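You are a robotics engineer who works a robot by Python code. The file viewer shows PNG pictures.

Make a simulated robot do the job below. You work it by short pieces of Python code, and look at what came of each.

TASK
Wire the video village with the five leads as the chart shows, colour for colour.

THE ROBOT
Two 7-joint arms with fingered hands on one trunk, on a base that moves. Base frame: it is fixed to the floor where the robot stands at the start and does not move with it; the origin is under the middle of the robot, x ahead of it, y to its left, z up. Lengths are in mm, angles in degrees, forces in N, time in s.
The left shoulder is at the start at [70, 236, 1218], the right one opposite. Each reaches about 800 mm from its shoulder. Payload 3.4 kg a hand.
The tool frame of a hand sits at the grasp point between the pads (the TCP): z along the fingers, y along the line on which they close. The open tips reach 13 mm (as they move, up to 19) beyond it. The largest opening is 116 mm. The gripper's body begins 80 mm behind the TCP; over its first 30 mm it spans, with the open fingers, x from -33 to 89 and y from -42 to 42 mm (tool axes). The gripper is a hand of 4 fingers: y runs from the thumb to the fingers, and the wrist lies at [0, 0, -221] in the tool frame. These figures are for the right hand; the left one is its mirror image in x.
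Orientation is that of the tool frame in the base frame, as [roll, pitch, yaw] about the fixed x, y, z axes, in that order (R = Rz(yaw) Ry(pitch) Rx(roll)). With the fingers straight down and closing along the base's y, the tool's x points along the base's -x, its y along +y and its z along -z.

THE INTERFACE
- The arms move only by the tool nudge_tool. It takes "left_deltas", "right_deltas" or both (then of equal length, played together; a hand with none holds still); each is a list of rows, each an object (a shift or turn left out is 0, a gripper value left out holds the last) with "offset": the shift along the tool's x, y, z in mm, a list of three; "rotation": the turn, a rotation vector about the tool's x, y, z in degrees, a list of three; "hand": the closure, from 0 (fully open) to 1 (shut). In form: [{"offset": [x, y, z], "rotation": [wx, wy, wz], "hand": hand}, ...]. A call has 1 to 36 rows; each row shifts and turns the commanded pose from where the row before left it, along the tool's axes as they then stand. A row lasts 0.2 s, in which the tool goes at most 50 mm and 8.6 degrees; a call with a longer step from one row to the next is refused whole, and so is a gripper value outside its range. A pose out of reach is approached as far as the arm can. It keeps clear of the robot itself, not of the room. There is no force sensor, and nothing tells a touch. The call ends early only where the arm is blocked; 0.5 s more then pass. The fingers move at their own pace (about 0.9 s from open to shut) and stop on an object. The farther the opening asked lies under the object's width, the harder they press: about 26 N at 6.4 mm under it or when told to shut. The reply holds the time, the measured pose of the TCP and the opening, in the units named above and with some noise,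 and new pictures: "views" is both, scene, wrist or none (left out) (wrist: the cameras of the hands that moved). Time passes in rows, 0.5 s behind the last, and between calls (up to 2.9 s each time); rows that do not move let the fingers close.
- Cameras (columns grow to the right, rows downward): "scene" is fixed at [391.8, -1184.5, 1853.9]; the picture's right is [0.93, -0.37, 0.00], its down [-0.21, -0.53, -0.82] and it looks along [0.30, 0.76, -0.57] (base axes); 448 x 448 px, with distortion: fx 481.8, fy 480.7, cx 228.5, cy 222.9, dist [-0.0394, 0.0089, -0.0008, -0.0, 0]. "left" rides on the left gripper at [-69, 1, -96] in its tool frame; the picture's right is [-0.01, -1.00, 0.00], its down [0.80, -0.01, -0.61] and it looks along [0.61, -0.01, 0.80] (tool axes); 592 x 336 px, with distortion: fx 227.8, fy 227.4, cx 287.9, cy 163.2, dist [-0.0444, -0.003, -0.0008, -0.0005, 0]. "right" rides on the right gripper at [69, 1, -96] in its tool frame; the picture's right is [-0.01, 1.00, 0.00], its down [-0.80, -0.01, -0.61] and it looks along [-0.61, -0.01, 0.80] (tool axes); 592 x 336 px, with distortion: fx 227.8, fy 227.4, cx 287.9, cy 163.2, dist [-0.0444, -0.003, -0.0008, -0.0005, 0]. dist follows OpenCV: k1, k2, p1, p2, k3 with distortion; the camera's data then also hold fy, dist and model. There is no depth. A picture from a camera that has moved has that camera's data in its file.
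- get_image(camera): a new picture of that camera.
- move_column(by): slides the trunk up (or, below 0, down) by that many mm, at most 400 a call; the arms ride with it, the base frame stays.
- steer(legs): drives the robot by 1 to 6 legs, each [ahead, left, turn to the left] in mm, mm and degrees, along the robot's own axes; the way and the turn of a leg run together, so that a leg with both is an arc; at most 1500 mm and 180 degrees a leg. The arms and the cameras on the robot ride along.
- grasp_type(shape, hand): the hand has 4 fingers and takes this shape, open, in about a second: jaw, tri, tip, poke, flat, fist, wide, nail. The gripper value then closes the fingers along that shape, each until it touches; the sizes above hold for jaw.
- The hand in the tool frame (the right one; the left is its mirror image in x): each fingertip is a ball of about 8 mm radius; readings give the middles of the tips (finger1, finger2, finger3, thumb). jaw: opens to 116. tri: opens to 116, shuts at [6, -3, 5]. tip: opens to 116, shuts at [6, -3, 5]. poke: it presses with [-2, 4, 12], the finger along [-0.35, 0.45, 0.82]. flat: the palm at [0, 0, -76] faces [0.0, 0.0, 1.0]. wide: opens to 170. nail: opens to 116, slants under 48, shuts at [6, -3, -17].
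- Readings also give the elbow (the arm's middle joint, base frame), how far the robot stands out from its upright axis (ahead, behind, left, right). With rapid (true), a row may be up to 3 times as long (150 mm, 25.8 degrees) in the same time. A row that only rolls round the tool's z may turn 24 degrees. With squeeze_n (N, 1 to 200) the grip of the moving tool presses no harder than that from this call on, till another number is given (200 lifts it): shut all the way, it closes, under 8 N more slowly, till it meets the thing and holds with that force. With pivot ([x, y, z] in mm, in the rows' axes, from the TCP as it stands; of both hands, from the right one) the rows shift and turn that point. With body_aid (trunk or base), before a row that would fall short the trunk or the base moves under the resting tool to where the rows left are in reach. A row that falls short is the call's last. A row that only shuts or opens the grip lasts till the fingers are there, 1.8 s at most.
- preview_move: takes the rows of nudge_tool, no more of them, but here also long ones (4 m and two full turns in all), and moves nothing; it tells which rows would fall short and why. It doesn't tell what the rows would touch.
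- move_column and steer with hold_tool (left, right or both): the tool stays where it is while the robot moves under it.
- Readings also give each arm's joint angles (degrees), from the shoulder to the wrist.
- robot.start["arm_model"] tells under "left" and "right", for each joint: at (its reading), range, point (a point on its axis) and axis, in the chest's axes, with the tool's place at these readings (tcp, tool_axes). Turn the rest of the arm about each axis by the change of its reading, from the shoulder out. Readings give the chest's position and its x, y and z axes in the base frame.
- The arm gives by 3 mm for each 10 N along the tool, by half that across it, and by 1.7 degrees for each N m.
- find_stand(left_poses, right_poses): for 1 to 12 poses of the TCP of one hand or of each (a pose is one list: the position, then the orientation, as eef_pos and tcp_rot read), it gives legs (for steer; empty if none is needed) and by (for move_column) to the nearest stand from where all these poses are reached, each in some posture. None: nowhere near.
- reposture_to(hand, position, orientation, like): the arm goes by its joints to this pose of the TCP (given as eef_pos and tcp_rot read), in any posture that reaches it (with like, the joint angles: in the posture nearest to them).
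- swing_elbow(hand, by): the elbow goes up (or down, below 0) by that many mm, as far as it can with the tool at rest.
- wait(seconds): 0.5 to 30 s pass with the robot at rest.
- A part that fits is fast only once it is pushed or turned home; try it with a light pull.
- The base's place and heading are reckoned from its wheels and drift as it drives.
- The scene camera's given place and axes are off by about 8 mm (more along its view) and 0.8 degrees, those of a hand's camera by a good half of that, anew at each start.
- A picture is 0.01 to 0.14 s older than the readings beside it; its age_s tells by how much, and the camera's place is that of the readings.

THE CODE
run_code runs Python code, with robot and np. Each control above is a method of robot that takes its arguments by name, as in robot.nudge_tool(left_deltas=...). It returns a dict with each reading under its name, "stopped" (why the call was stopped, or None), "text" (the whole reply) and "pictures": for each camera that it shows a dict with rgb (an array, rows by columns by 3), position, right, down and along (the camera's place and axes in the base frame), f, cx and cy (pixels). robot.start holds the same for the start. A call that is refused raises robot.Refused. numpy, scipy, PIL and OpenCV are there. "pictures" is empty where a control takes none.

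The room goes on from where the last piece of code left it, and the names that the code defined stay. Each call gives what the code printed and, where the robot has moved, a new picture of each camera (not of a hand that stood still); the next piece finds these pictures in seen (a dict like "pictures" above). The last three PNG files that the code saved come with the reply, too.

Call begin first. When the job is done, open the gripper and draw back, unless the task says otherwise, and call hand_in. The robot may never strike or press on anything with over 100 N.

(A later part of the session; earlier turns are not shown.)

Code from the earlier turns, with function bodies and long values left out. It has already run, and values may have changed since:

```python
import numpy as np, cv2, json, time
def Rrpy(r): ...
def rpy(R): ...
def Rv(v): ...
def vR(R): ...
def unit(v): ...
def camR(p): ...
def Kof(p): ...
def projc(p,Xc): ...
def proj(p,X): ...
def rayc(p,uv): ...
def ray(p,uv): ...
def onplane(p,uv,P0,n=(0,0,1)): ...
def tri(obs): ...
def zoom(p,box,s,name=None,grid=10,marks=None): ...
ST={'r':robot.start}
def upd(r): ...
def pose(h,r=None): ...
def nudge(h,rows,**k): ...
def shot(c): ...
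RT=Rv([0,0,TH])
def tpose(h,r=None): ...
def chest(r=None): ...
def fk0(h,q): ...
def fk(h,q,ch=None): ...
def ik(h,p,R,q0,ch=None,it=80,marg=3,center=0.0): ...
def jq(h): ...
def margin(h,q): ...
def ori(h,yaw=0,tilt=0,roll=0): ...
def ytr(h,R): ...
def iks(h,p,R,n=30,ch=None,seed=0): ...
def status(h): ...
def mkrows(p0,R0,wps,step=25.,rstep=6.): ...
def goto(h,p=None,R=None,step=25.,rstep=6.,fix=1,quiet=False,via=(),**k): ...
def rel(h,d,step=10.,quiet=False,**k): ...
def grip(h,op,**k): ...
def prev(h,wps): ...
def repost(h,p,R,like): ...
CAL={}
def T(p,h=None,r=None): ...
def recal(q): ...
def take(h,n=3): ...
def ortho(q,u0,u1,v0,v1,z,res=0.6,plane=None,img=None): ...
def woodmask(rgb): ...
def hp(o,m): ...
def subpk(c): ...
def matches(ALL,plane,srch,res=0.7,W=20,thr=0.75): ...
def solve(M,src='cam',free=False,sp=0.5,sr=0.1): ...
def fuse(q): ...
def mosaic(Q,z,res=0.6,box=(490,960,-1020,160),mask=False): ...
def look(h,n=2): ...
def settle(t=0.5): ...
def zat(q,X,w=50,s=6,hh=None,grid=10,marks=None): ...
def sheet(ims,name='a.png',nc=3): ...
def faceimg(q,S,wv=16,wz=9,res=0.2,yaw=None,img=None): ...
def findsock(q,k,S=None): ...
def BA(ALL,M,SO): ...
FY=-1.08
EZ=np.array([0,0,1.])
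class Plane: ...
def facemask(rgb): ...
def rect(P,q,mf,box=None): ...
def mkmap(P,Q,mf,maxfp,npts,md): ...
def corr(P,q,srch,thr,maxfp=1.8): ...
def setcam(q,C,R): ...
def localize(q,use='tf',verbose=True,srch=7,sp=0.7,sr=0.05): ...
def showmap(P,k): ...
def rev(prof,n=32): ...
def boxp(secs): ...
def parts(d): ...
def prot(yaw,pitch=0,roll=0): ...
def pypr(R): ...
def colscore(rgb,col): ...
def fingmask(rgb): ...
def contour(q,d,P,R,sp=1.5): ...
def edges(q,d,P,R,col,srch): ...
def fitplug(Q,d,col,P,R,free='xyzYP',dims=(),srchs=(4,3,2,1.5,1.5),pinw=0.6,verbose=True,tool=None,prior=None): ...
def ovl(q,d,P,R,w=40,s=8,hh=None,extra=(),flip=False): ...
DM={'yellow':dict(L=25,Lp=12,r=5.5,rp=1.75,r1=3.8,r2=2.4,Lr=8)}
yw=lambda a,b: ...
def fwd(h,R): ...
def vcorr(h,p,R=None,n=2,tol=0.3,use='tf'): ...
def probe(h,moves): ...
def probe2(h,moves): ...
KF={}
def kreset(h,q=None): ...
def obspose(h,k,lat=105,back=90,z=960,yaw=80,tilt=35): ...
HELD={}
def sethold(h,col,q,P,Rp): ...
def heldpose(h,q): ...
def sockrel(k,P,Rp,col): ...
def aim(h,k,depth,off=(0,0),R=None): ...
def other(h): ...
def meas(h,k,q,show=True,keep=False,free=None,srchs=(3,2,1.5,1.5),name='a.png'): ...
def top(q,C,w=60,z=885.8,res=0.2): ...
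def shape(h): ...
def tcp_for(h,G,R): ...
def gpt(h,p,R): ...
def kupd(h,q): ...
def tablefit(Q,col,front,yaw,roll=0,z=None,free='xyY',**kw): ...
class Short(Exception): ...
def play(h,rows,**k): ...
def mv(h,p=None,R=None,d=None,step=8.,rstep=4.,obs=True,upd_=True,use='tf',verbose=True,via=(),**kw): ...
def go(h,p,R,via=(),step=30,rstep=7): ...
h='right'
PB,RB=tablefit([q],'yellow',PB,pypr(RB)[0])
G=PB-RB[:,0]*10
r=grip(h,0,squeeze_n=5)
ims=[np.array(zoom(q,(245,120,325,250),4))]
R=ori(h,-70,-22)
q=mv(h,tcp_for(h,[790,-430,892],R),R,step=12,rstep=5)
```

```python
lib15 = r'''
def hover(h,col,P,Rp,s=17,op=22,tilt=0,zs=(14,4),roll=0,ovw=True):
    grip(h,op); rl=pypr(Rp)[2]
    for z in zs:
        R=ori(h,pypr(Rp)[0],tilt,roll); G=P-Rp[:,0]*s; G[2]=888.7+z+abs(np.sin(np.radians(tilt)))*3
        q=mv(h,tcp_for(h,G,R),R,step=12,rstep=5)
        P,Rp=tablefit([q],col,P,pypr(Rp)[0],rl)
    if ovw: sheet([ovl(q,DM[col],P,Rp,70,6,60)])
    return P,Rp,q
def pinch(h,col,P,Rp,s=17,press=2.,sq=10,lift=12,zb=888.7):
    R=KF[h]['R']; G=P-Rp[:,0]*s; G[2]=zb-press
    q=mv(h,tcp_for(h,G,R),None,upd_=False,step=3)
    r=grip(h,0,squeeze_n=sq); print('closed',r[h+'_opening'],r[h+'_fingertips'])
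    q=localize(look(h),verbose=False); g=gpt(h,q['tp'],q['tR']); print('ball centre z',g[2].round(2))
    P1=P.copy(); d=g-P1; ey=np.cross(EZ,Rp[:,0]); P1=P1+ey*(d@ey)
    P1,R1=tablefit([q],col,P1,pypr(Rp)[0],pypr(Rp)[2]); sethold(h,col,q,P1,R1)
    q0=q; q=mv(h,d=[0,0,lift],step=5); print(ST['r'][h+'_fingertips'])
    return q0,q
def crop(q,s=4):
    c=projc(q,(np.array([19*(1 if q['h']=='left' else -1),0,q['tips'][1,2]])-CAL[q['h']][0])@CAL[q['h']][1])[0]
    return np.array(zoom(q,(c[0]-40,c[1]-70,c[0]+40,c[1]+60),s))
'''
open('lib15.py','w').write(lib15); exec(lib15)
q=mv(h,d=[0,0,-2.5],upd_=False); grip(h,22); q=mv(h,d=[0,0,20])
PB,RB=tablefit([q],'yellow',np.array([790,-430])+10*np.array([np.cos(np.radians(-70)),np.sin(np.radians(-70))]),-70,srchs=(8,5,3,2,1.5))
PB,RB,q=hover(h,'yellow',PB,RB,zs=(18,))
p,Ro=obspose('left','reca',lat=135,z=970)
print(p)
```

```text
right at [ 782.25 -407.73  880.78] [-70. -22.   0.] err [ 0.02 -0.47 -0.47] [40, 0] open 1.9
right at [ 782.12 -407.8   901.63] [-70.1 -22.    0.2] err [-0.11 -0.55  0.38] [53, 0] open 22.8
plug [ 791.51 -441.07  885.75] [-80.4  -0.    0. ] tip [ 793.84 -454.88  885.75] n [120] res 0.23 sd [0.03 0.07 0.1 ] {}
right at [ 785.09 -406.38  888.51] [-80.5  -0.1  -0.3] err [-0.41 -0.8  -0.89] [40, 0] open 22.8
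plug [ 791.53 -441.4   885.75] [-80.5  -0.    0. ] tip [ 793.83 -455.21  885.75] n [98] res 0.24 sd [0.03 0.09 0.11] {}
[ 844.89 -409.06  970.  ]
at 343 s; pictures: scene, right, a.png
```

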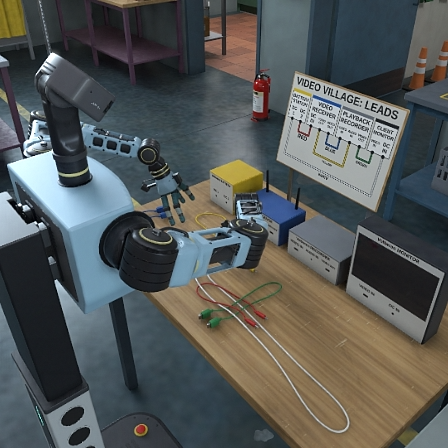

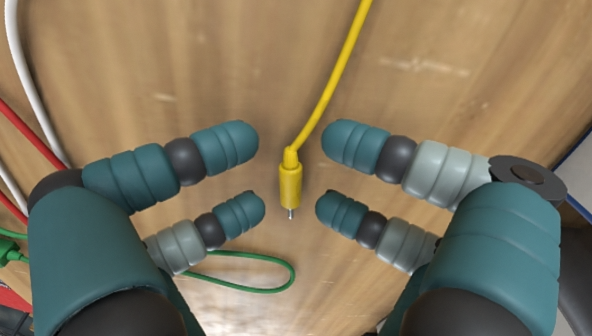

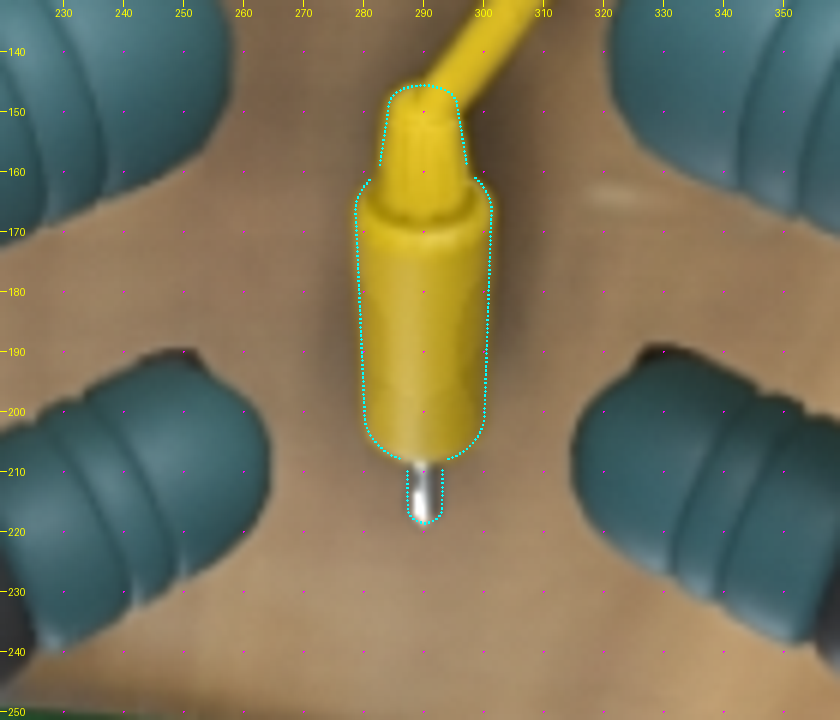

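```python
go('left',(830,-200,990),Ro)
PB,RB,q=hover(h,'yellow',PB,RB,zs=(4,),ovw=False)
q0,q1=pinch(h,'yellow',PB,RB,sq=10)
k='reca'
def align(h,tilt=None):
    H=HELD[h]; Rp=KF[h]['R']@H['R']; a=pypr(Rp)
    Rd=prot(FY,0,a[2] if 'r' in DM[H['col']] else 180*np.round(a[2]/180))
    return Rd@H['R'].T
R=align(h); print(ytr(h,R))
q=mv(h,aim(h,k,-40,R=R),R,step=15,rstep=7,via=[(KF[h]['p']+[0,-20,25],KF[h]['R'])])
go('left',p,Ro)
q=localize(look(h)); q2,P,Rp=meas(h,k,q,keep=True,srchs=(4,3,2,1.5))
sheet([crop(q0),crop(q1),crop(q)],'b.png')
```

```text
left p [ 830.2 -200.2  989.4] ytr [-81.2  35.2  -0.4] open 115.5 q [76.6, 49.5, -92.2, 70.8, 120.3, -60.7, -162.3] elb [ 526.    9. 1249.] chest [ 266. -416. 1299.] t 345.2
right at [ 785.71 -406.17  875.93] [-80.5  -0.1  -0.3] err [ 0.1  -0.28  0.53] [35, 0] open 22.8
plug [ 791.42 -441.58  885.75] [-80.5  -0.    0. ] tip [ 793.74 -455.38  885.75] n [100] res 0.24 sd [0.03 0.08 0.1 ] {}
right at [ 785.06 -404.81  871.36] [-80.3  -0.1  -0.2] err [-0.32  1.25  1.93] [35, 0] open 22.9
closed 5.3 [[18.7, 10.8, -17.6], [-18.8, 13.0, -16.8], [-19.6, -11.7, -16.3], [19.0, -10.0, -17.1]]
ball centre z 888.69
plug [ 793.96 -441.91  885.75] [-71.8  -0.    0. ] tip [ 798.34 -455.21  885.75] n [77] res 0.22 sd [0.03 0.07 0.1 ] {}
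right at [ 785.38 -405.38  881.17] [-80.4  -0.1  -0.3] err [-0.01  0.68 -0.26] [36, 0] open 0.1
[[18.1, 8.4, -16.7], [-19.6, 10.7, -18.4], [-19.2, -12.4, -18.8], [19.1, -3.9, -16.9]]
[-9.68 -0.09 -0.26]
right at [ 839.92 -540.4   905.57] [-10.   -0.2  -0.7] err [-1.07  0.61 -0.07] [58, 13] open 0.1
left p [ 842.8 -409.8  972.3] ytr [-81.1  35.1  -0.4] open 115.5 q [78.1, 22.5, -97.8, 64.6, 113.1, -48.7, -141.4] elb [ 591. -103. 1240.] chest [ 267. -416. 1298.] t 358.3
loc right [-0.52  1.39  0.12 -0.    0.06  0.03] [59, 13] 0.11 tcp [ 839.99 -541.19  905.85] [-9.55 -0.03 -0.38]
 tip(depth,left,up) rigid [-40.99  -0.05   0.25] [ 0.1  0.  -0.2]  fit [-46.13  -0.4    5.23] [-3.7  7.7 -0.2] obs [43, 14]
at 358 s; pictures: scene, right, left, a.png, b.png
```

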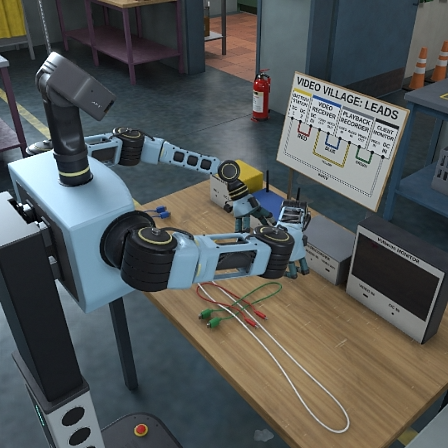

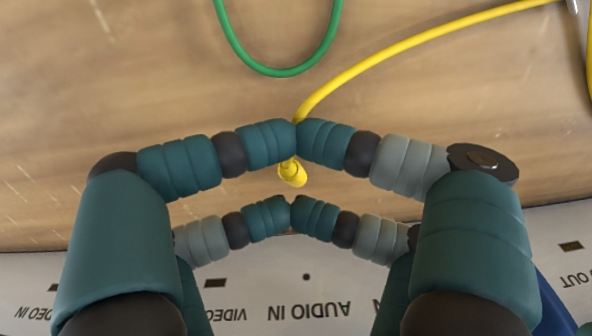

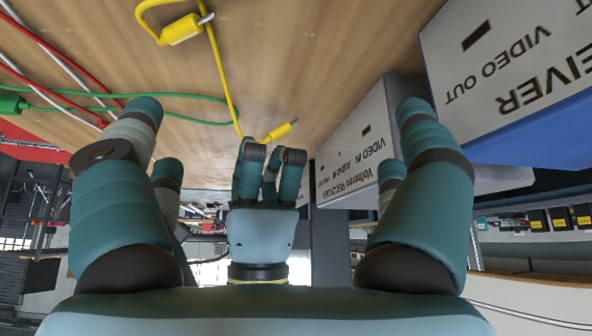

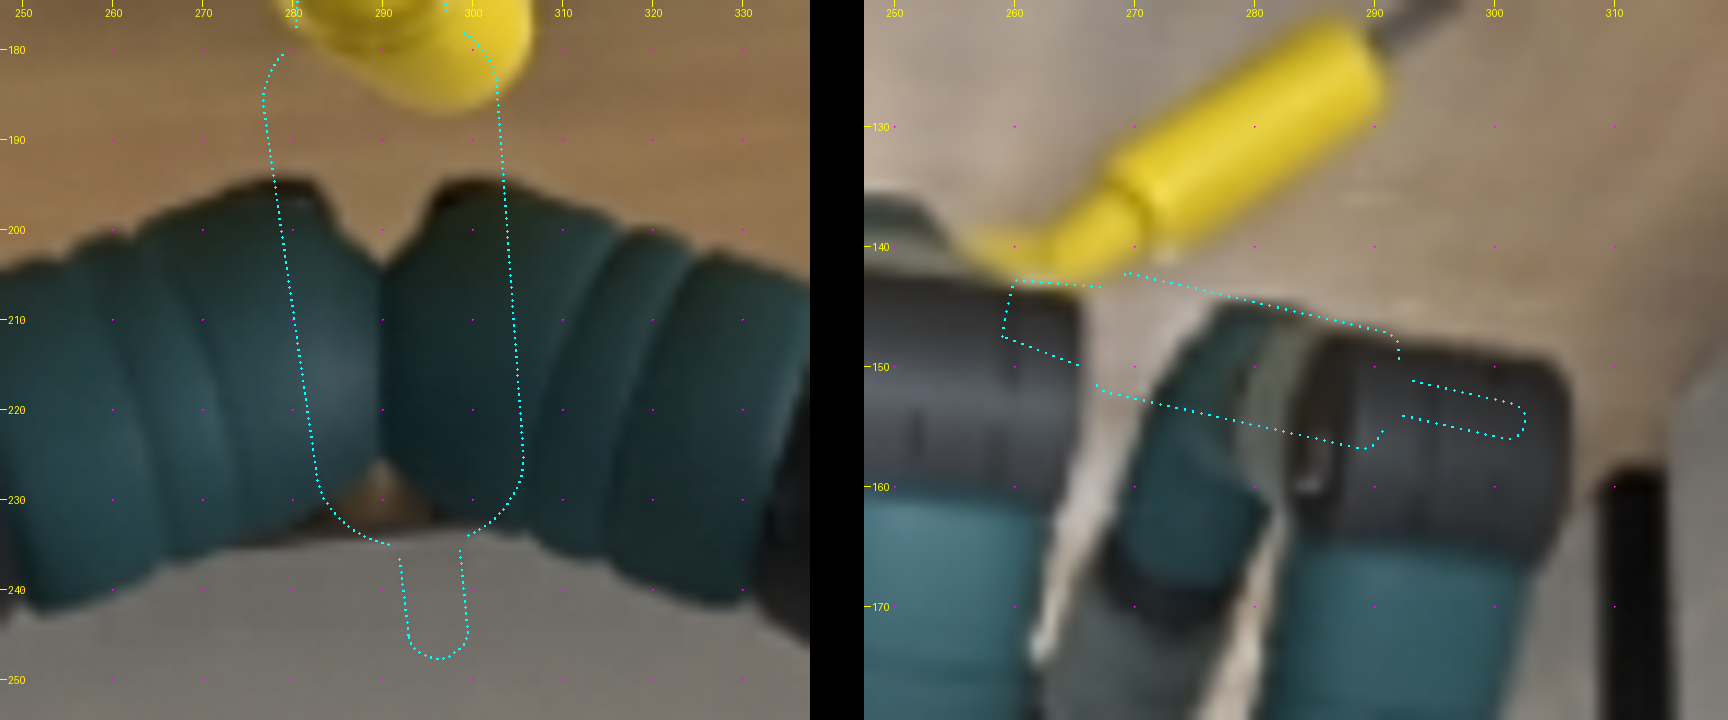

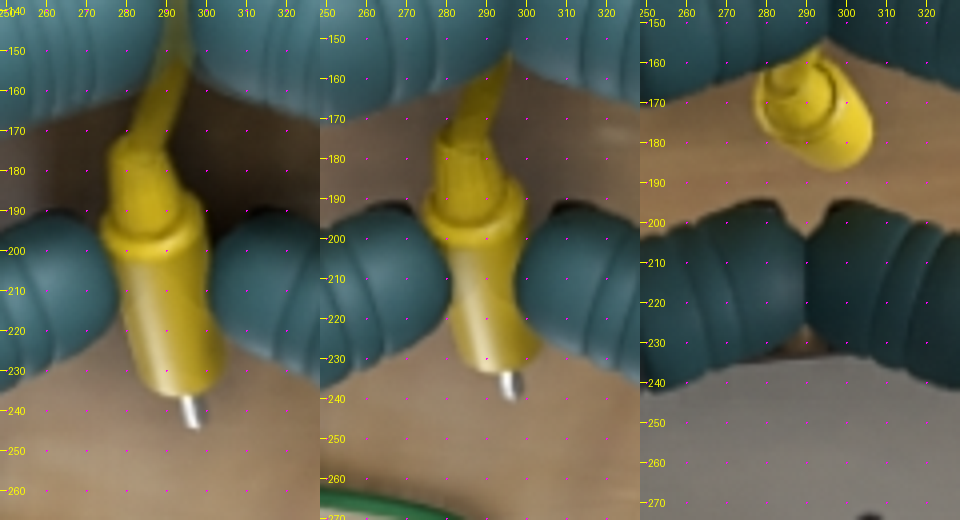

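```python
go('left',(830,-250,1000),Ro)
h='right'
mv(h,[835,-480,905],ori(h,-30),obs=False,step=12); mv(h,[838,-465,874],step=5,obs=False)
grip(h,30); q=mv(h,d=[0,0,30])
sheet([top(q,(840,-470),70)])
```

```text
left p [ 832.4 -248.3  996.3] ytr [-80.9  35.2  -0.2] open 115.5 q [78.2, 45.9, -93.6, 74.1, 117.9, -57.3, -155.3] elb [ 538.   -2. 1252.] chest [ 266. -416. 1299.] t 360.1
right at [ 837.9  -465.06  903.54] [-29.4   0.1   0.3] err [-1.49 -1.37 -0.16] [39, 9] open 29.7
at 367 s; pictures: scene, right, left, a.png
```

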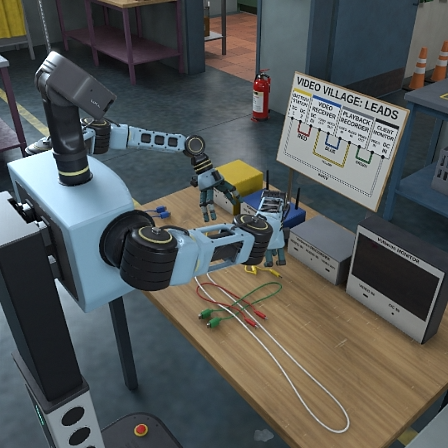

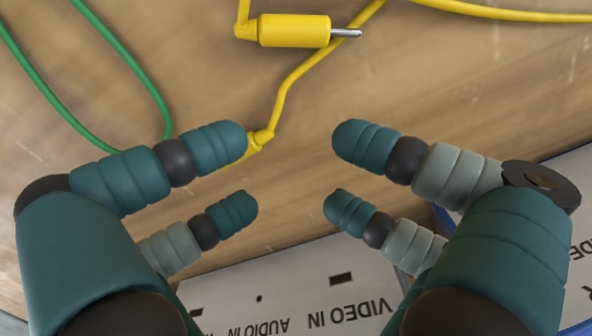

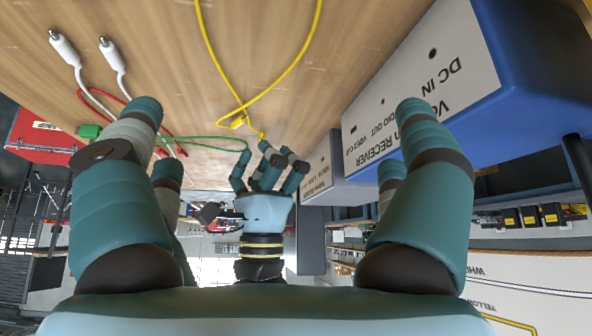

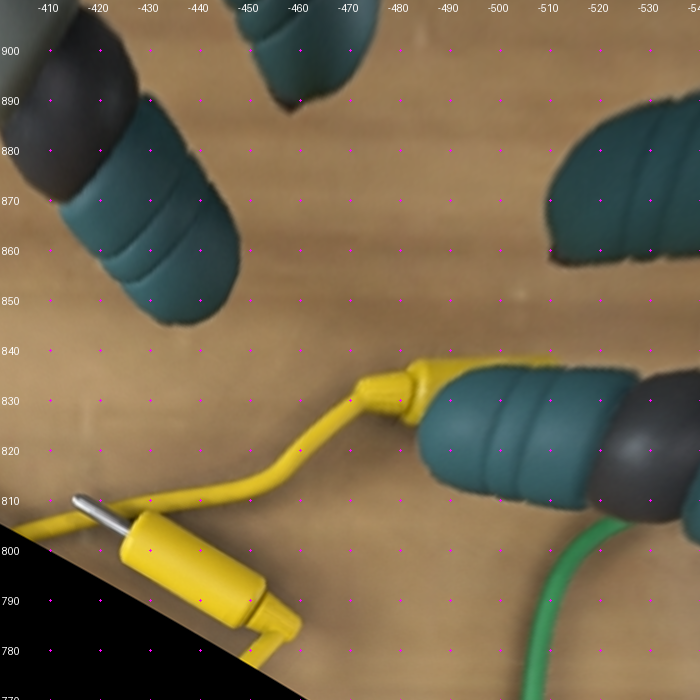

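```python
q=mv(h,[830,-475,900],ori(h,-88),step=12,rstep=6)
PB,RB=tablefit([q],'yellow',(833,-510),-88,srchs=(8,5,3,2,1.5))
PB,RB,q=hover(h,'yellow',PB,RB,op=30,zs=(10,3),ovw=False)
ims=[crop(q)]
R=KF[h]['R']; G=PB-RB[:,0]*16; G[2]=888.7-0.7
q=mv(h,tcp_for(h,G,R),None,upd_=False,step=3); ims.append(crop(q))
r=nudge(h,[{'hand':1-16/116},{},{'hand':1-6/116},{},{},{}],squeeze_n=12); print(r[h+'_opening'],r[h+'_fingertips'])
q=localize(look(h)); ims.append(crop(q))
q=mv(h,d=[0,0,25],step=5); print(ST['r'][h+'_fingertips']); ims.append(crop(q))
for i in range(4):
    for j in range(4): mv(h,d=[0,8*(-1)**j,0],obs=False)
    q=look(h); print(ST['r']['time_s'],ST['r'][h+'_fingertips']); ims.append(crop(q))
sheet(ims,nc=4)
```

```text
right at [ 828.65 -475.47  899.95] [-88.4   0.2  -0. ] err [-1.35 -0.47 -0.05] [38, 0] open 29.7
plug [ 832.25 -508.86  885.75] [-88.3  -0.    0. ] tip [ 832.66 -522.86  885.75] n [94] res 0.22 sd [0.03 0.08 0.12] {}
right at [ 830.31 -474.16  881.98] [-88.3   0.3  -0.2] err [-0.87 -1.28  0.58] [33, 0] open 29.7
plug [ 832.29 -509.04  885.75] [-88.3  -0.    0. ] tip [ 832.71 -523.04  885.75] n [103] res 0.17 sd [0.03 0.07 0.09] {}
right at [ 831.16 -472.57  875.35] [-88.3   0.2  -0. ] err [-0.04  0.49  0.95] [32, 0] open 29.7
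plug [ 831.81 -509.47  885.75] [-88.3  -0.    0. ] tip [ 832.22 -523.46  885.75] n [100] res 0.14 sd [0.03 0.08 0.09] {}
right at [ 831.97 -474.1   871.87] [-88.3   0.2  -0. ] err [1.19 0.44 1.24] [27, 0] open 30.0
8.7 [[18.6, 9.0, -20.4], [-19.1, 10.8, -18.3], [-18.6, -11.3, -19.5], [18.9, -11.1, -18.4]]
loc right [ 0.03  0.03  0.19 -0.06 -0.03  0.04] [16, 0] 0.1 tcp [ 832.07 -474.14  870.95] [-88.3    0.34  -0.04]
right at [ 831.88 -472.74  893.68] [-88.3   0.3  -0. ] err [ 1.1   1.8  -1.95] [30, 1] open 5.1
[[18.2, 9.5, -18.6], [-19.0, 10.2, -17.1], [-18.6, -10.4, -17.1], [19.9, -11.4, -17.1]]
379.4 [[18.2, 9.5, -18.6], [-19.0, 10.2, -17.1], [-18.6, -10.4, -17.1], [19.9, -11.4, -17.1]]
382.0 [[18.2, 9.5, -18.6], [-19.0, 10.2, -17.1], [-18.6, -10.4, -17.1], [19.9, -11.4, -17.1]]
384.6 [[18.2, 9.5, -18.6], [-19.0, 10.2, -17.1], [-18.6, -10.4, -17.1], [19.9, -11.4, -17.1]]
387.7 [[18.2, 9.5, -18.6], [-19.0, 10.2, -17.1], [-18.6, -10.4, -17.1], [19.9, -11.4, -17.1]]
at 388 s; pictures: scene, right, a.png
```

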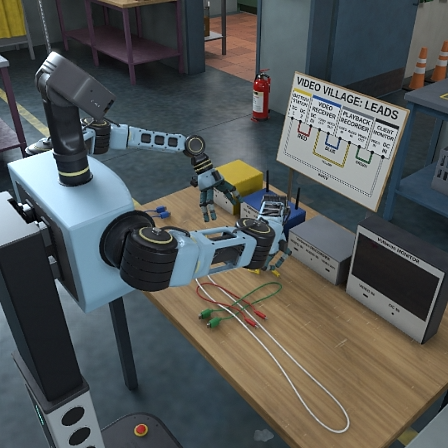

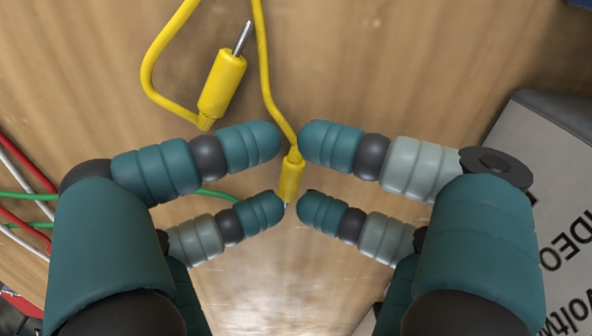

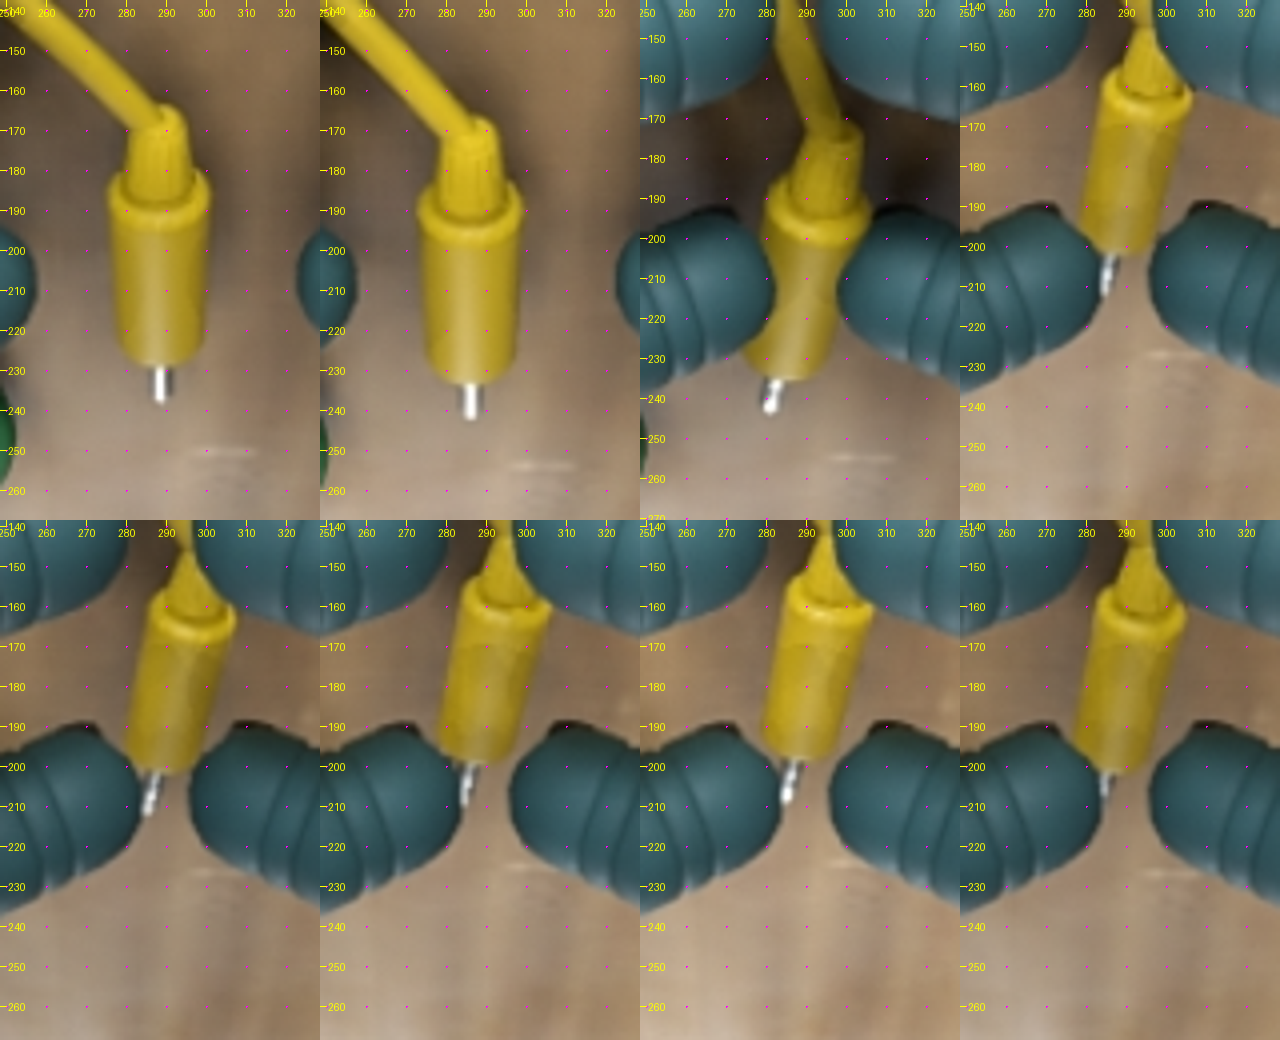

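```python
grip('right',60); q=mv('right',d=[0,0,25])
sheet([top(q,(820,-490),80)])
def chk(h,p,R,ch=None,q0=None):
    q,e=ik(h,np.array(p,float),R,jq(h) if q0 is None else q0,ch,it=150,center=3); return q.round(0),round(e,1),margin(h,q).min().round(0)
seedq=[75,35,-92,80,85,-65,-60]
for cv in [-417,-520]:
  ch=(np.array([266,cv,1299.]),np.eye(3))
  for H in [(760,-450,960)]:
    for py in [-110,-90,-70]:
        Ra=ori('right',py+180,-7); Rb=ori('left',py,30,0)
        print(cv,py,chk('right',np.array(H)+Ra[:,0]*19+17*Ra[:,2],Ra,ch,seedq),[chk('left',np.array(H)-ori('left',py,30,r)[:,0]*19,ori('left',py,30,r),ch,seedq) for r in (-25,25)])
for cv in [-417,-520,-620]:
    ch=(np.array([266,cv,1299.]),np.eye(3)); print(cv,chk('left',(890,-545,915),ori('left',0,30),ch,seedq))
```

```text
right at [ 832.14 -474.09  919.34] [-88.2   0.2   0.1] err [ 0.54 -0.9   0.17] [57, 1] open 60.3
-417 -110 (array([ 77.,  14., -96.,  74.,  79., -85., -98.]), np.float64(0.0), np.float64(30.0)) [(array([  68.,   -9.,  -66.,   17.,   90.,  -96., -169.]), np.float64(12.1), np.float64(3.0)), (array([  65.,   31.,  -88.,   89.,   82.,  -42., -154.]), np.float64(0.0), np.float64(18.0))]
-417 -90 (array([  77.,   14.,  -97.,   75.,   77.,  -83., -117.]), np.float64(0.0), np.float64(32.0)) [(array([  62.,    8.,  -70.,   47.,   98.,  -84., -142.]), np.float64(0.0), np.float64(30.0)), (array([  66.,   33.,  -93.,  100.,   52.,  -42., -109.]), np.float64(0.0), np.float64(44.0))]
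-417 -70 (array([  78.,   14.,  -98.,   75.,   77.,  -81., -136.]), np.float64(0.0), np.float64(34.0)) [(array([  57.,   21.,  -70.,   71.,   95.,  -69., -116.]), np.float64(0.0), np.float64(44.0)), (array([ 61.,  30., -91., 105.,  31., -57., -78.]), np.float64(0.0), np.float64(39.0))]
-520 -110 (array([  74.,   -8.,  -93.,   50.,   77.,  -87., -100.]), np.float64(0.0), np.float64(15.0)) [(array([  66.,   11.,  -72.,   34.,   98.,  -99., -169.]), np.float64(9.7), np.float64(3.0)), (array([  60.,   47.,  -81.,   95.,   90.,  -45., -169.]), np.float64(1.4), np.float64(3.0))]
-520 -90 (array([  75.,   -8.,  -94.,   51.,   76.,  -85., -119.]), np.float64(0.0), np.float64(15.0)) [(array([  60.,   24.,  -69.,   57.,  101.,  -88., -147.]), np.float64(0.0), np.float64(25.0)), (array([  66.,   51.,  -93.,  106.,   63.,  -36., -125.]), np.float64(0.0), np.float64(38.0))]
-520 -70 (array([  75.,   -8.,  -95.,   52.,   75.,  -83., -138.]), np.float64(0.0), np.float64(15.0)) [(array([  54.,   36.,  -67.,   77.,  100.,  -73., -124.]), np.float64(0.0), np.float64(42.0)), (array([ 59.,  49., -89., 114.,  36., -49., -87.]), np.float64(0.0), np.float64(30.0))]
-417 (array([  69.,  -20., -144.,    5.,  153.,  -37.,  -82.]), np.float64(108.5), np.float64(3.0))
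-520 (array([ 64.,  -4., -85.,  47.,  40., -61., -28.]), np.float64(0.0), np.float64(19.0))
-620 (array([ 64.,  17., -85.,  67.,  41., -61., -29.]), np.float64(0.0), np.float64(40.0))
at 390 s; pictures: scene, right, a.png
```

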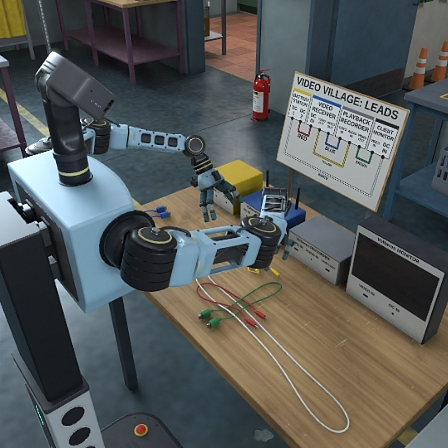

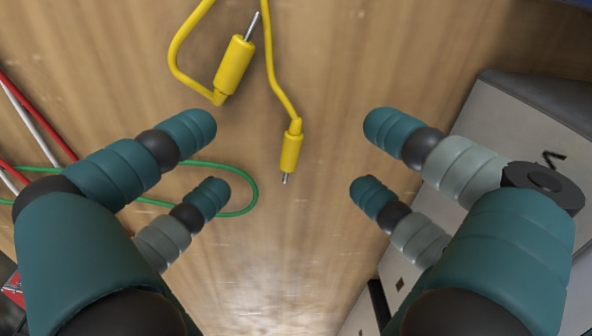

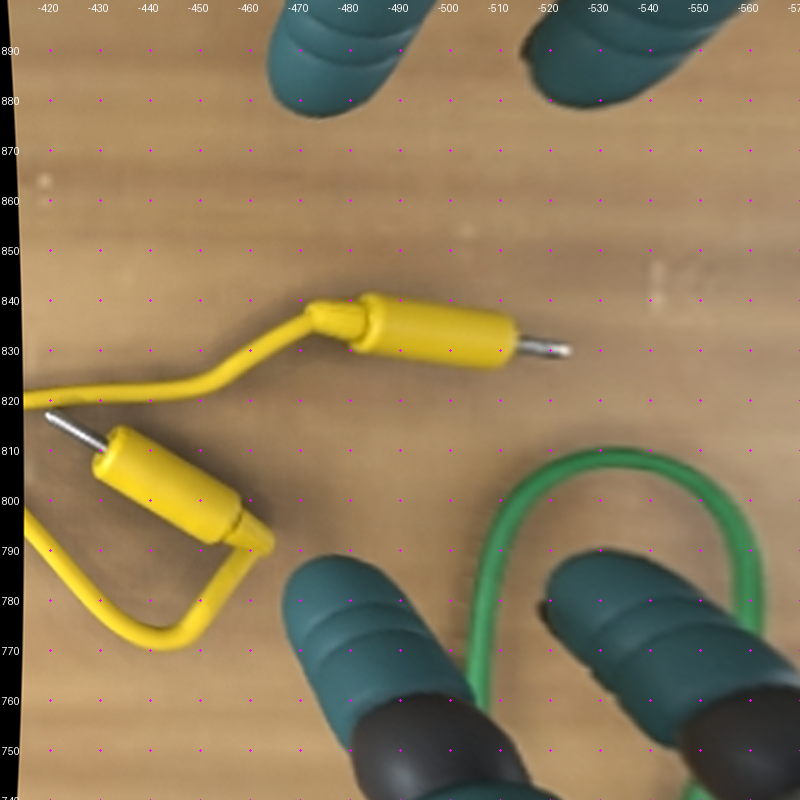

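```python
lib16 = r'''
def tpose(h,r=None):
    p,R=pose(h,r); return RT.T@p+T0, RT.T@R
def chest(r=None):
    r=r or ST['r']; A=np.array(r['chest axes'],float).T; U,S_,Vt=np.linalg.svd(A)
    return RT.T@np.array(r['chest position'],float)+T0, RT.T@(U@Vt)
def T(p,h=None,r=None):
    q=dict(p)
    for k in ['position','right','down','along']: q[k]=RT.T@np.array(p[k],float)
    q['position']=q['position']+T0
    if h in ('left','right'):
        q['h']=h; q['tp'],q['tR']=tpose(h,r); q['nompos']=q['position']; q['nomR']=camR(q); recal(q)
    return q
def repost(h,p,R,like):
    r=upd(robot.reposture_to(hand=h,position=[float(x) for x in RT@(np.array(p,float)-T0)],orientation=[float(x) for x in rpy(RT@R)],like=[float(x) for x in like])); status(h); kreset(h); return r
def rereg(hs=('left','right'),wide=True):
    global RT,T0
    for it in range(2 if wide else 1):
        D=[];W=[];Pp=[]
        for h in hs:
            q=look(h); p0,R0=q['tp'].copy(),q['tR'].copy()
            localize(q,srch=20 if (it==0 and wide) else 7,sp=5,sr=0.3,verbose=False); print(' reg',h,q['loc'][0].round(2),q['loc'][1],round(q['loc'][2],2))
            if sum(q['loc'][1])<15 or q['loc'][2]>0.3: continue
            D.append(q['tp']); Pp.append(p0); W.append(vR(q['tR']@R0.T)[2])
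        Rz=Rv([0,0,np.mean(W)]); t=np.mean(D,0)-Rz@np.mean(Pp,0); t[2]=0
        RT=RT@Rz.T; T0=Rz@T0+t
    for h in ('left','right'): kreset(h)
    print('chest',chest()[0].round(1),'yaw',vR(chest()[1])[2].round(2))
def drive(u,v):
    c,A=chest(); d=A.T@(np.array([u,v,c[2]])-c)
    r=upd(robot.steer(legs=[[float(d[0]),float(d[1]),0]])); settle(); rereg()
'''
T0=np.zeros(3)
open('lib16.py','w').write(lib16); exec(lib16)
print(chest())
go('right',(790,-460,1000),ori('right',0,0))
go('left',(770,-170,1010),ori('left',-60,20))
drive(285,-540)
```

```text
(array([ 266.61, -415.79, 1299.8 ]), array([[ 1.,  0.,  0.],
       [-0.,  1.,  0.],
       [-0., -0.,  1.]]))
right p [ 789.6 -458.4 1001.6] ytr [-0.1 -0.   0. ] open 60.3 q [79.8, 15.6, -88.5, 72.6, 80.9, -85.6, -32.7] elb [ 598. -701. 1249.] chest [ 266. -416. 1300.] t 393.5
left p [ 769.4 -168.9 1008.7] ytr [-60.1  20.2   0.1] open 115.5 q [90.9, 64.2, -104.7, 101.4, 96.4, -57.7, -116.1] elb [ 474.   51. 1290.] chest [ 266. -416. 1297.] t 395.5
 reg left [-1.36  1.57 -0.19 -0.08 -0.    0.05] [78, 19] 0.06
 reg right [ 0.32  1.06  0.07  0.02  0.05 -0.01] [149, 20] 0.06
 reg left [-0.75  0.24 -0.17 -0.07  0.    0.03] [78, 19] 0.07
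 reg right [ 0.81 -0.2   0.08  0.02  0.06 -0.03] [149, 20] 0.06
chest [ 285.2 -539.7 1297.7] yaw -0.28
at 398 s; pictures: scene, right, left
```

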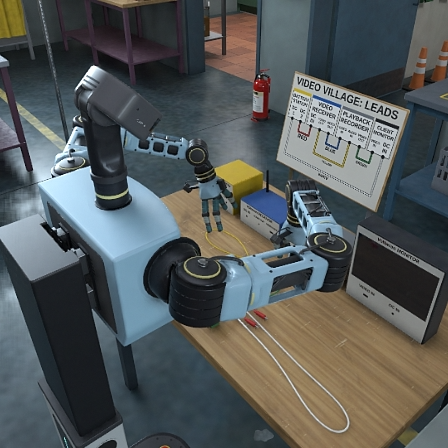

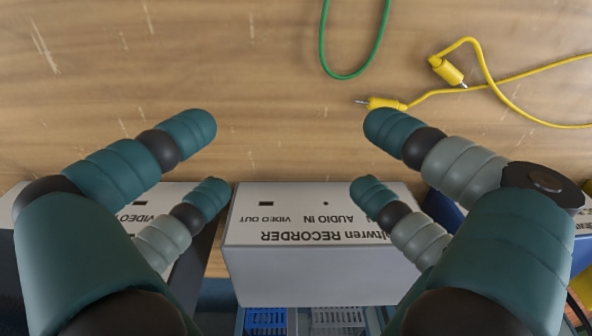

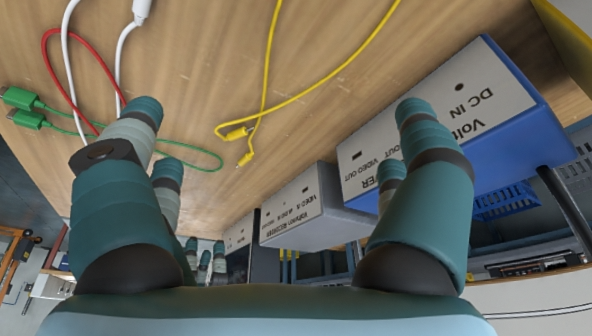

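```python
lib17 = r'''
def hover(h,col,P,Rp,s=6,op=22,tilt=-5,zs=(14,4),rev=True,ovw=True,zb=888.7,first=None):
    if abs(ST['r'][h+'_opening']-op)>3: grip(h,op)
    rl=pypr(Rp)[2]
    for i,z in enumerate(zs):
        R=ori(h,pypr(Rp)[0]+(180 if rev else 0),tilt); G=P-Rp[:,0]*s; G[2]=zb+z+abs(np.sin(np.radians(tilt)))*3
        q=mv(h,tcp_for(h,G,R),R,step=15,rstep=6)
        P,Rp=tablefit([q],col,P,pypr(Rp)[0],rl,srchs=(first if first and i==0 else (4,3,2,1.5,1.5)))
    if ovw: sheet([ovl(q,DM[col],P,Rp,70,6,60)])
    return P,Rp,q
def pinch(h,col,P,Rp,s=6,press=1.5,sq=8,lift=12,zb=888.7):
    R=KF[h]['R']; G=P-Rp[:,0]*s; G[2]=zb-press+abs(np.sin(np.radians(ytr(h,R)[1])))*3
    q=mv(h,tcp_for(h,G,R),None,upd_=False,step=3)
    r=nudge(h,[{'hand':1.0},{},{}],squeeze_n=sq); print('closed',r[h+'_opening'],r[h+'_fingertips'])
    q=localize(look(h),verbose=False); g=gpt(h,q['tp'],q['tR']); print('ball centre z',g[2].round(2))
    P1=P.copy(); d=g-P1; ey=np.cross(EZ,Rp[:,0]); P1=P1+ey*(d@ey)
    P1,R1=tablefit([q],col,P1,pypr(Rp)[0],pypr(Rp)[2]); sethold(h,col,q,P1,R1)
    q0=q; q=mv(h,d=[0,0,lift],step=5); print(ST['r'][h+'_fingertips'])
    return q0,q
'''
open('lib17.py','w').write(lib17); exec(lib17)
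upd(robot.grasp_type(shape='jaw',hand='left')); grip('left',34)
go('left',(800,-380,1020),ori('left',-85,30,35))
h='right'
go(h,(826,-530,940),ori(h,83,-5))
PB,RB,q=hover(h,'yellow',np.array([831.5,-510,885.8]),prot(-97),op=20,tilt=-6,zs=(25,10,4),first=(8,5,3,2,1.5))
```

```text
left p [ 800.6 -379.  1019.9] ytr [-84.6  30.3  35.1] open 34.2 q [83.5, 67.0, -105.2, 117.7, 58.8, -29.6, -118.7] elb [ 481.  -66. 1273.] chest [ 285. -540. 1298.] t 403.6
right p [ 826.8 -529.3  940.5] ytr [83.1 -5.   0.2] open 60.3 q [75.2, -7.4, -92.3, 39.8, 77.9, -82.5, -124.5] elb [ 611. -713. 1226.] chest [ 285. -539. 1298.] t 406.9
right at [ 831.52 -526.06  901.25] [83.1 -6.  -0.1] err [ 1.82 -1.46  2.46] [26, 0] open 19.1
plug [ 831.94 -508.62  885.75] [-98.  -0.   0.] tip [ 830.   -522.49  885.75] n [86] res 0.14 sd [0.03 0.06 0.12] {}
REPLY: ['right hand out of reach, approached as far as the arm can: row 1 (row 1: the arm is stretched; short by 6.0 mm and 0.0 degrees)']
Traceback (most recent call last):
  File "code49", line 27, in <module>
    PB,RB,q=hover(h,'yellow',np.array([831.5,-510,885.8]),prot(-97),op=20,tilt=-6,zs=(25,10,4),first=(8,5,3,2,1.5))
            ~~~~~^^^^^^^^^^^^^^^^^^^^^^^^^^^^^^^^^^^^^^^^^^^^^^^^^^^^^^^^^^^^^^^^^^^^^^^^^^^^^^^^^^^^^^^^^^^^^^^^^^
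Short: ['right hand out of reach, approached as far as the arm can: row 1 (row 1: the arm is stretched; short by 6.0 mm and 0.0 degrees)']
at 413 s; pictures: scene, right, left
```

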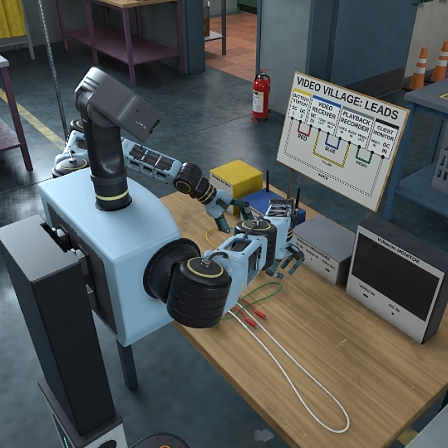

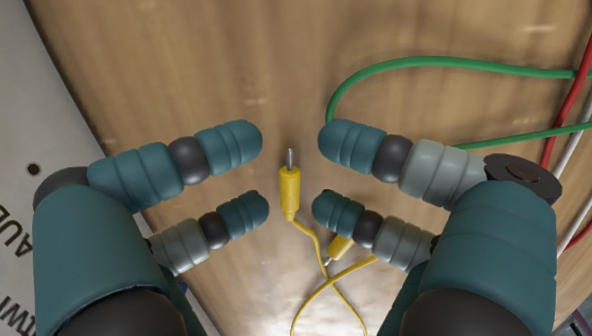

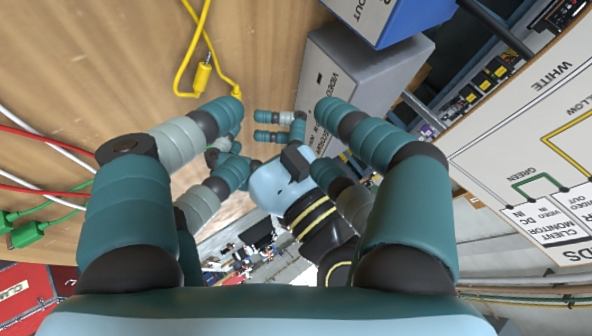

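```python
h='right'
go(h,(790,-540,1000),ori(h,83,-3))
go('left',(760,-370,1060),ori('left',-85,30,35))
upd(robot.move_column(by=-40)); drive(335,-540)
go(h,(826,-530,930),ori(h,83,-5))
PB,RB,q=hover(h,'yellow',np.array([831.9,-508.6,885.8]),prot(-98),op=20,tilt=-6,zs=(12,4))
```

```text
right p [ 788.4 -540.4 1003.2] ytr [82.7 -3.  -0.1] open 19.1 q [86.2, 7.3, -97.5, 70.2, 87.8, -83.8, -109.7] elb [ 626. -787. 1273.] chest [ 284. -539. 1294.] t 414.5
left p [ 758.6 -370.7 1060.6] ytr [-84.8  30.5  34.8] open 34.2 q [90.8, 76.4, -106.4, 130.1, 61.9, -35.2, -119.0] elb [ 444.  -49. 1288.] chest [ 284. -539. 1294.] t 416.2
 reg left [-0.45 -0.35 -1.05 -0.1  -0.07 -0.01] [43, 8] 0.07
 reg right [-0.56 -0.5  -0.87  0.08 -0.09 -0.03] [47, 7] 0.1
 reg left [-0.1   0.05 -1.03 -0.09 -0.06  0.01] [43, 9] 0.08
 reg right [-0.11 -0.09 -0.86  0.08 -0.09 -0.01] [47, 7] 0.11
chest [ 336.  -540.7 1253.2] yaw -0.45
right p [ 827.7 -530.9  931.2] ytr [83.2 -4.8  0.1] open 19.1 q [83.5, 3.3, -99.8, 67.4, 86.2, -82.6, -108.5] elb [ 674. -771. 1218.] chest [ 336. -541. 1253.] t 420.7
right at [ 826.82 -521.93  882.97] [81.9 -6.2 -0.2] err [-3.03  1.23 -2.82] [20, 0] open 19.1
plug [ 832.03 -508.77  885.75] [-98.  -0.   0.] tip [ 830.07 -522.63  885.75] n [92] res 0.17 sd [0.03 0.06 0.1 ] {}
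right at [ 830.3  -523.97  877.81] [81.9 -6.1 -0.3] err [ 0.32 -0.65  0.01] [17, 0] open 19.1
plug [ 831.84 -508.51  885.75] [-98.2  -0.    0. ] tip [ 829.84 -522.36  885.75] n [95] res 0.21 sd [0.03 0.06 0.1 ] {}
at 423 s; pictures: scene, right, left, a.png
```

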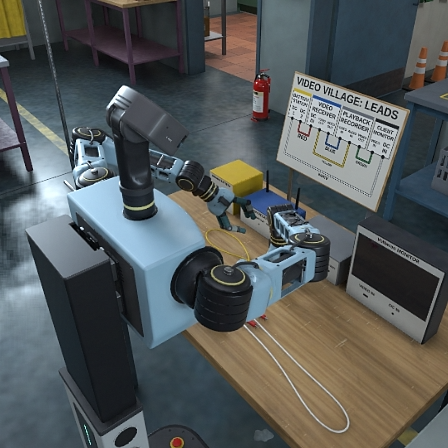

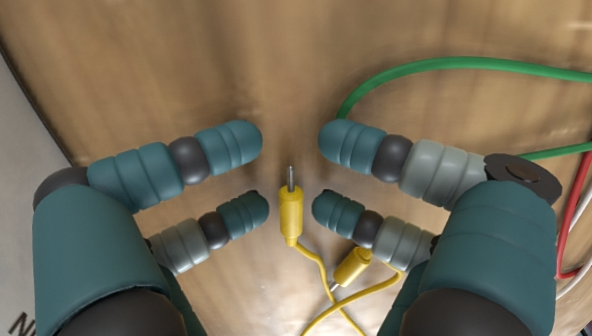

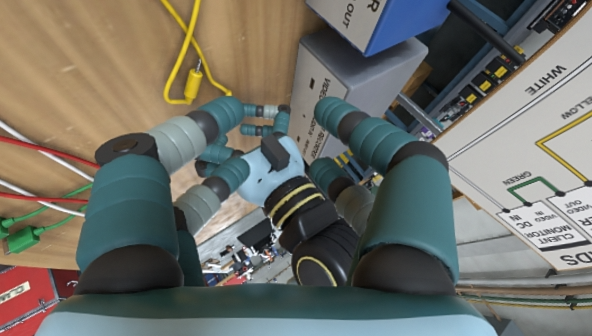

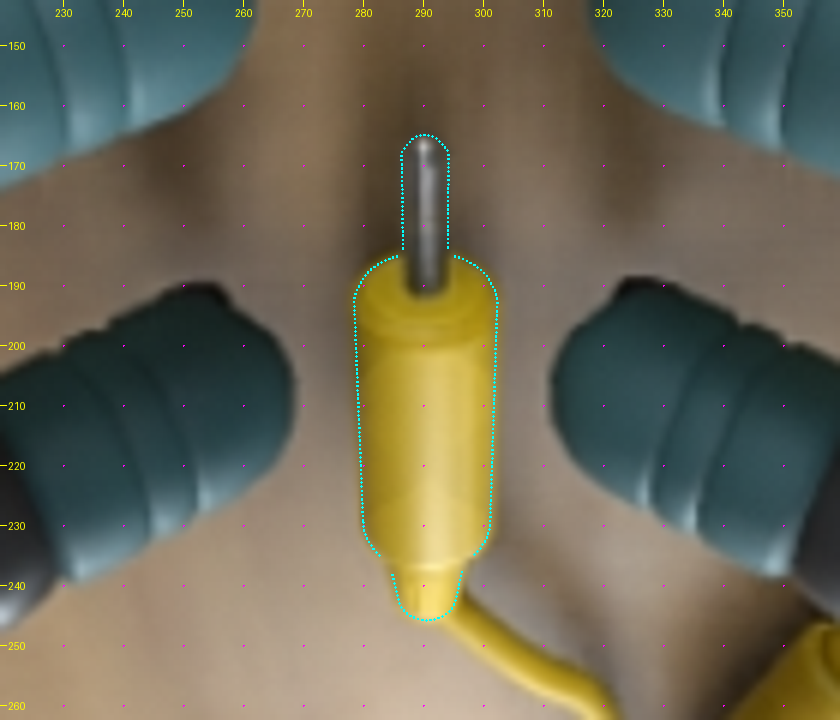

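```python
lib18 = r'''
def takepose(B,P,Rp,s,tilt,roll,back=0,dz=0):
    a=pypr(Rp); F=prot(a[0],a[1],0); R=F@ori(B,0,tilt,roll)
    G=P-Rp[:,0]*s-R[:,2]*(back+dz)
    return tcp_for(B,G,R),R
def both(A,free=None,srchs=(4,3,2,1.5),name='a.png',w=45,s=9,keep=True):
    B=other(A); qa=localize(look(A),verbose=False); qb=localize(look(B),verbose=False); col=HELD[A]['col']
    P0,R0=heldpose(A,qa); free=free or ('xyzYP' if 'r' in DM[col] else 'xyzYPR')
    P,Rp,_=fitplug([qa,qb],DM[col],col,P0,R0,free=free,srchs=srchs,pinw=0.4)
    print(' loc',qa['loc'][1],qb['loc'][1],'moved',(P-P0).round(2),(pypr(Rp)-pypr(R0)).round(1))
    for hh,q in ((A,qa),(B,qb)):
        g=gpt(hh,q['tp'],q['tR']); s_=(P-g)@Rp[:,0]; e=q['tR'].T@(P-Rp[:,0]*s_-g); print(' ',hh,'s',s_.round(2),'axis rel. pads (y,z)',e[1:].round(2))
    if keep: sethold(A,col,qa,P,Rp)
    sheet([ovl(qa,DM[col],P,Rp,w,s,45),ovl(qb,DM[col],P,Rp,w,s,45)],name)
    return P,Rp,qa,qb
'''
open('lib18.py','w').write(lib18); exec(lib18)
q0,q1=pinch(h,'yellow',PB,RB,s=6.5,lift=15)
q=mv(h,d=[-10,0,45],R=ori(h,88,-6),step=10)
sheet([crop(q0),crop(q1),crop(q)],'b.png')
P,Rp=heldpose(h,q)
p,R=takepose('left',P,Rp,22,30,35,back=40)
go('left',p,R)
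P,Rp,qa,qb=both('right')
```

```text
right at [ 830.56 -523.58  873.79] [81.9 -6.  -0.3] err [ 0.64 -0.98  1.46] [12, 0] open 19.8
closed 2.0 [[19.0, 5.9, -19.2], [-19.0, 10.9, -18.5], [-18.8, -11.4, -17.6], [19.0, -5.9, -19.0]]
ball centre z 888.13
plug [ 831.76 -508.55  885.75] [-98.5  -0.    0. ] tip [ 829.69 -522.39  885.75] n [67] res 0.26 sd [0.05 0.06 0.15] {}
right at [ 829.08 -523.41  887.83] [81.9 -6.  -0.3] err [-0.83 -0.8   0.5 ] [23, 0] open 2.0
[[19.0, 5.9, -19.2], [-19.0, 10.9, -18.5], [-18.8, -11.4, -17.6], [19.0, -5.9, -19.0]]
right at [ 821.55 -522.77  932.69] [88.  -6.  -0.1] err [2.2  0.39 0.01] [38, 6] open 2.0
left p [ 807.3 -447.1  970.1] ytr [-92.   30.   35.1] open 34.2 q [83.8, 61.3, -108.8, 124.3, 46.3, -31.5, -107.2] elb [ 559.  -84. 1229.] chest [ 335. -541. 1255.] t 428.5
plug [ 821.43 -507.91  945.01] [-92.1   2.6  -0.3] tip [ 820.92 -521.89  945.64] n [83, 43] res 0.17 sd [0.03 0.08 0.11 0.09 0.24] {}
 loc [38, 6] [32, 13] moved [ 0.26 -0.29 -0.48] [ 0.2  2.5 -0. ]
  right s 5.37 axis rel. pads (y,z) [0.53 3.09]
  left s 41.43 axis rel. pads (y,z) [ 1.72 32.3 ]
at 429 s; pictures: scene, right, left, b.png, a.png
```

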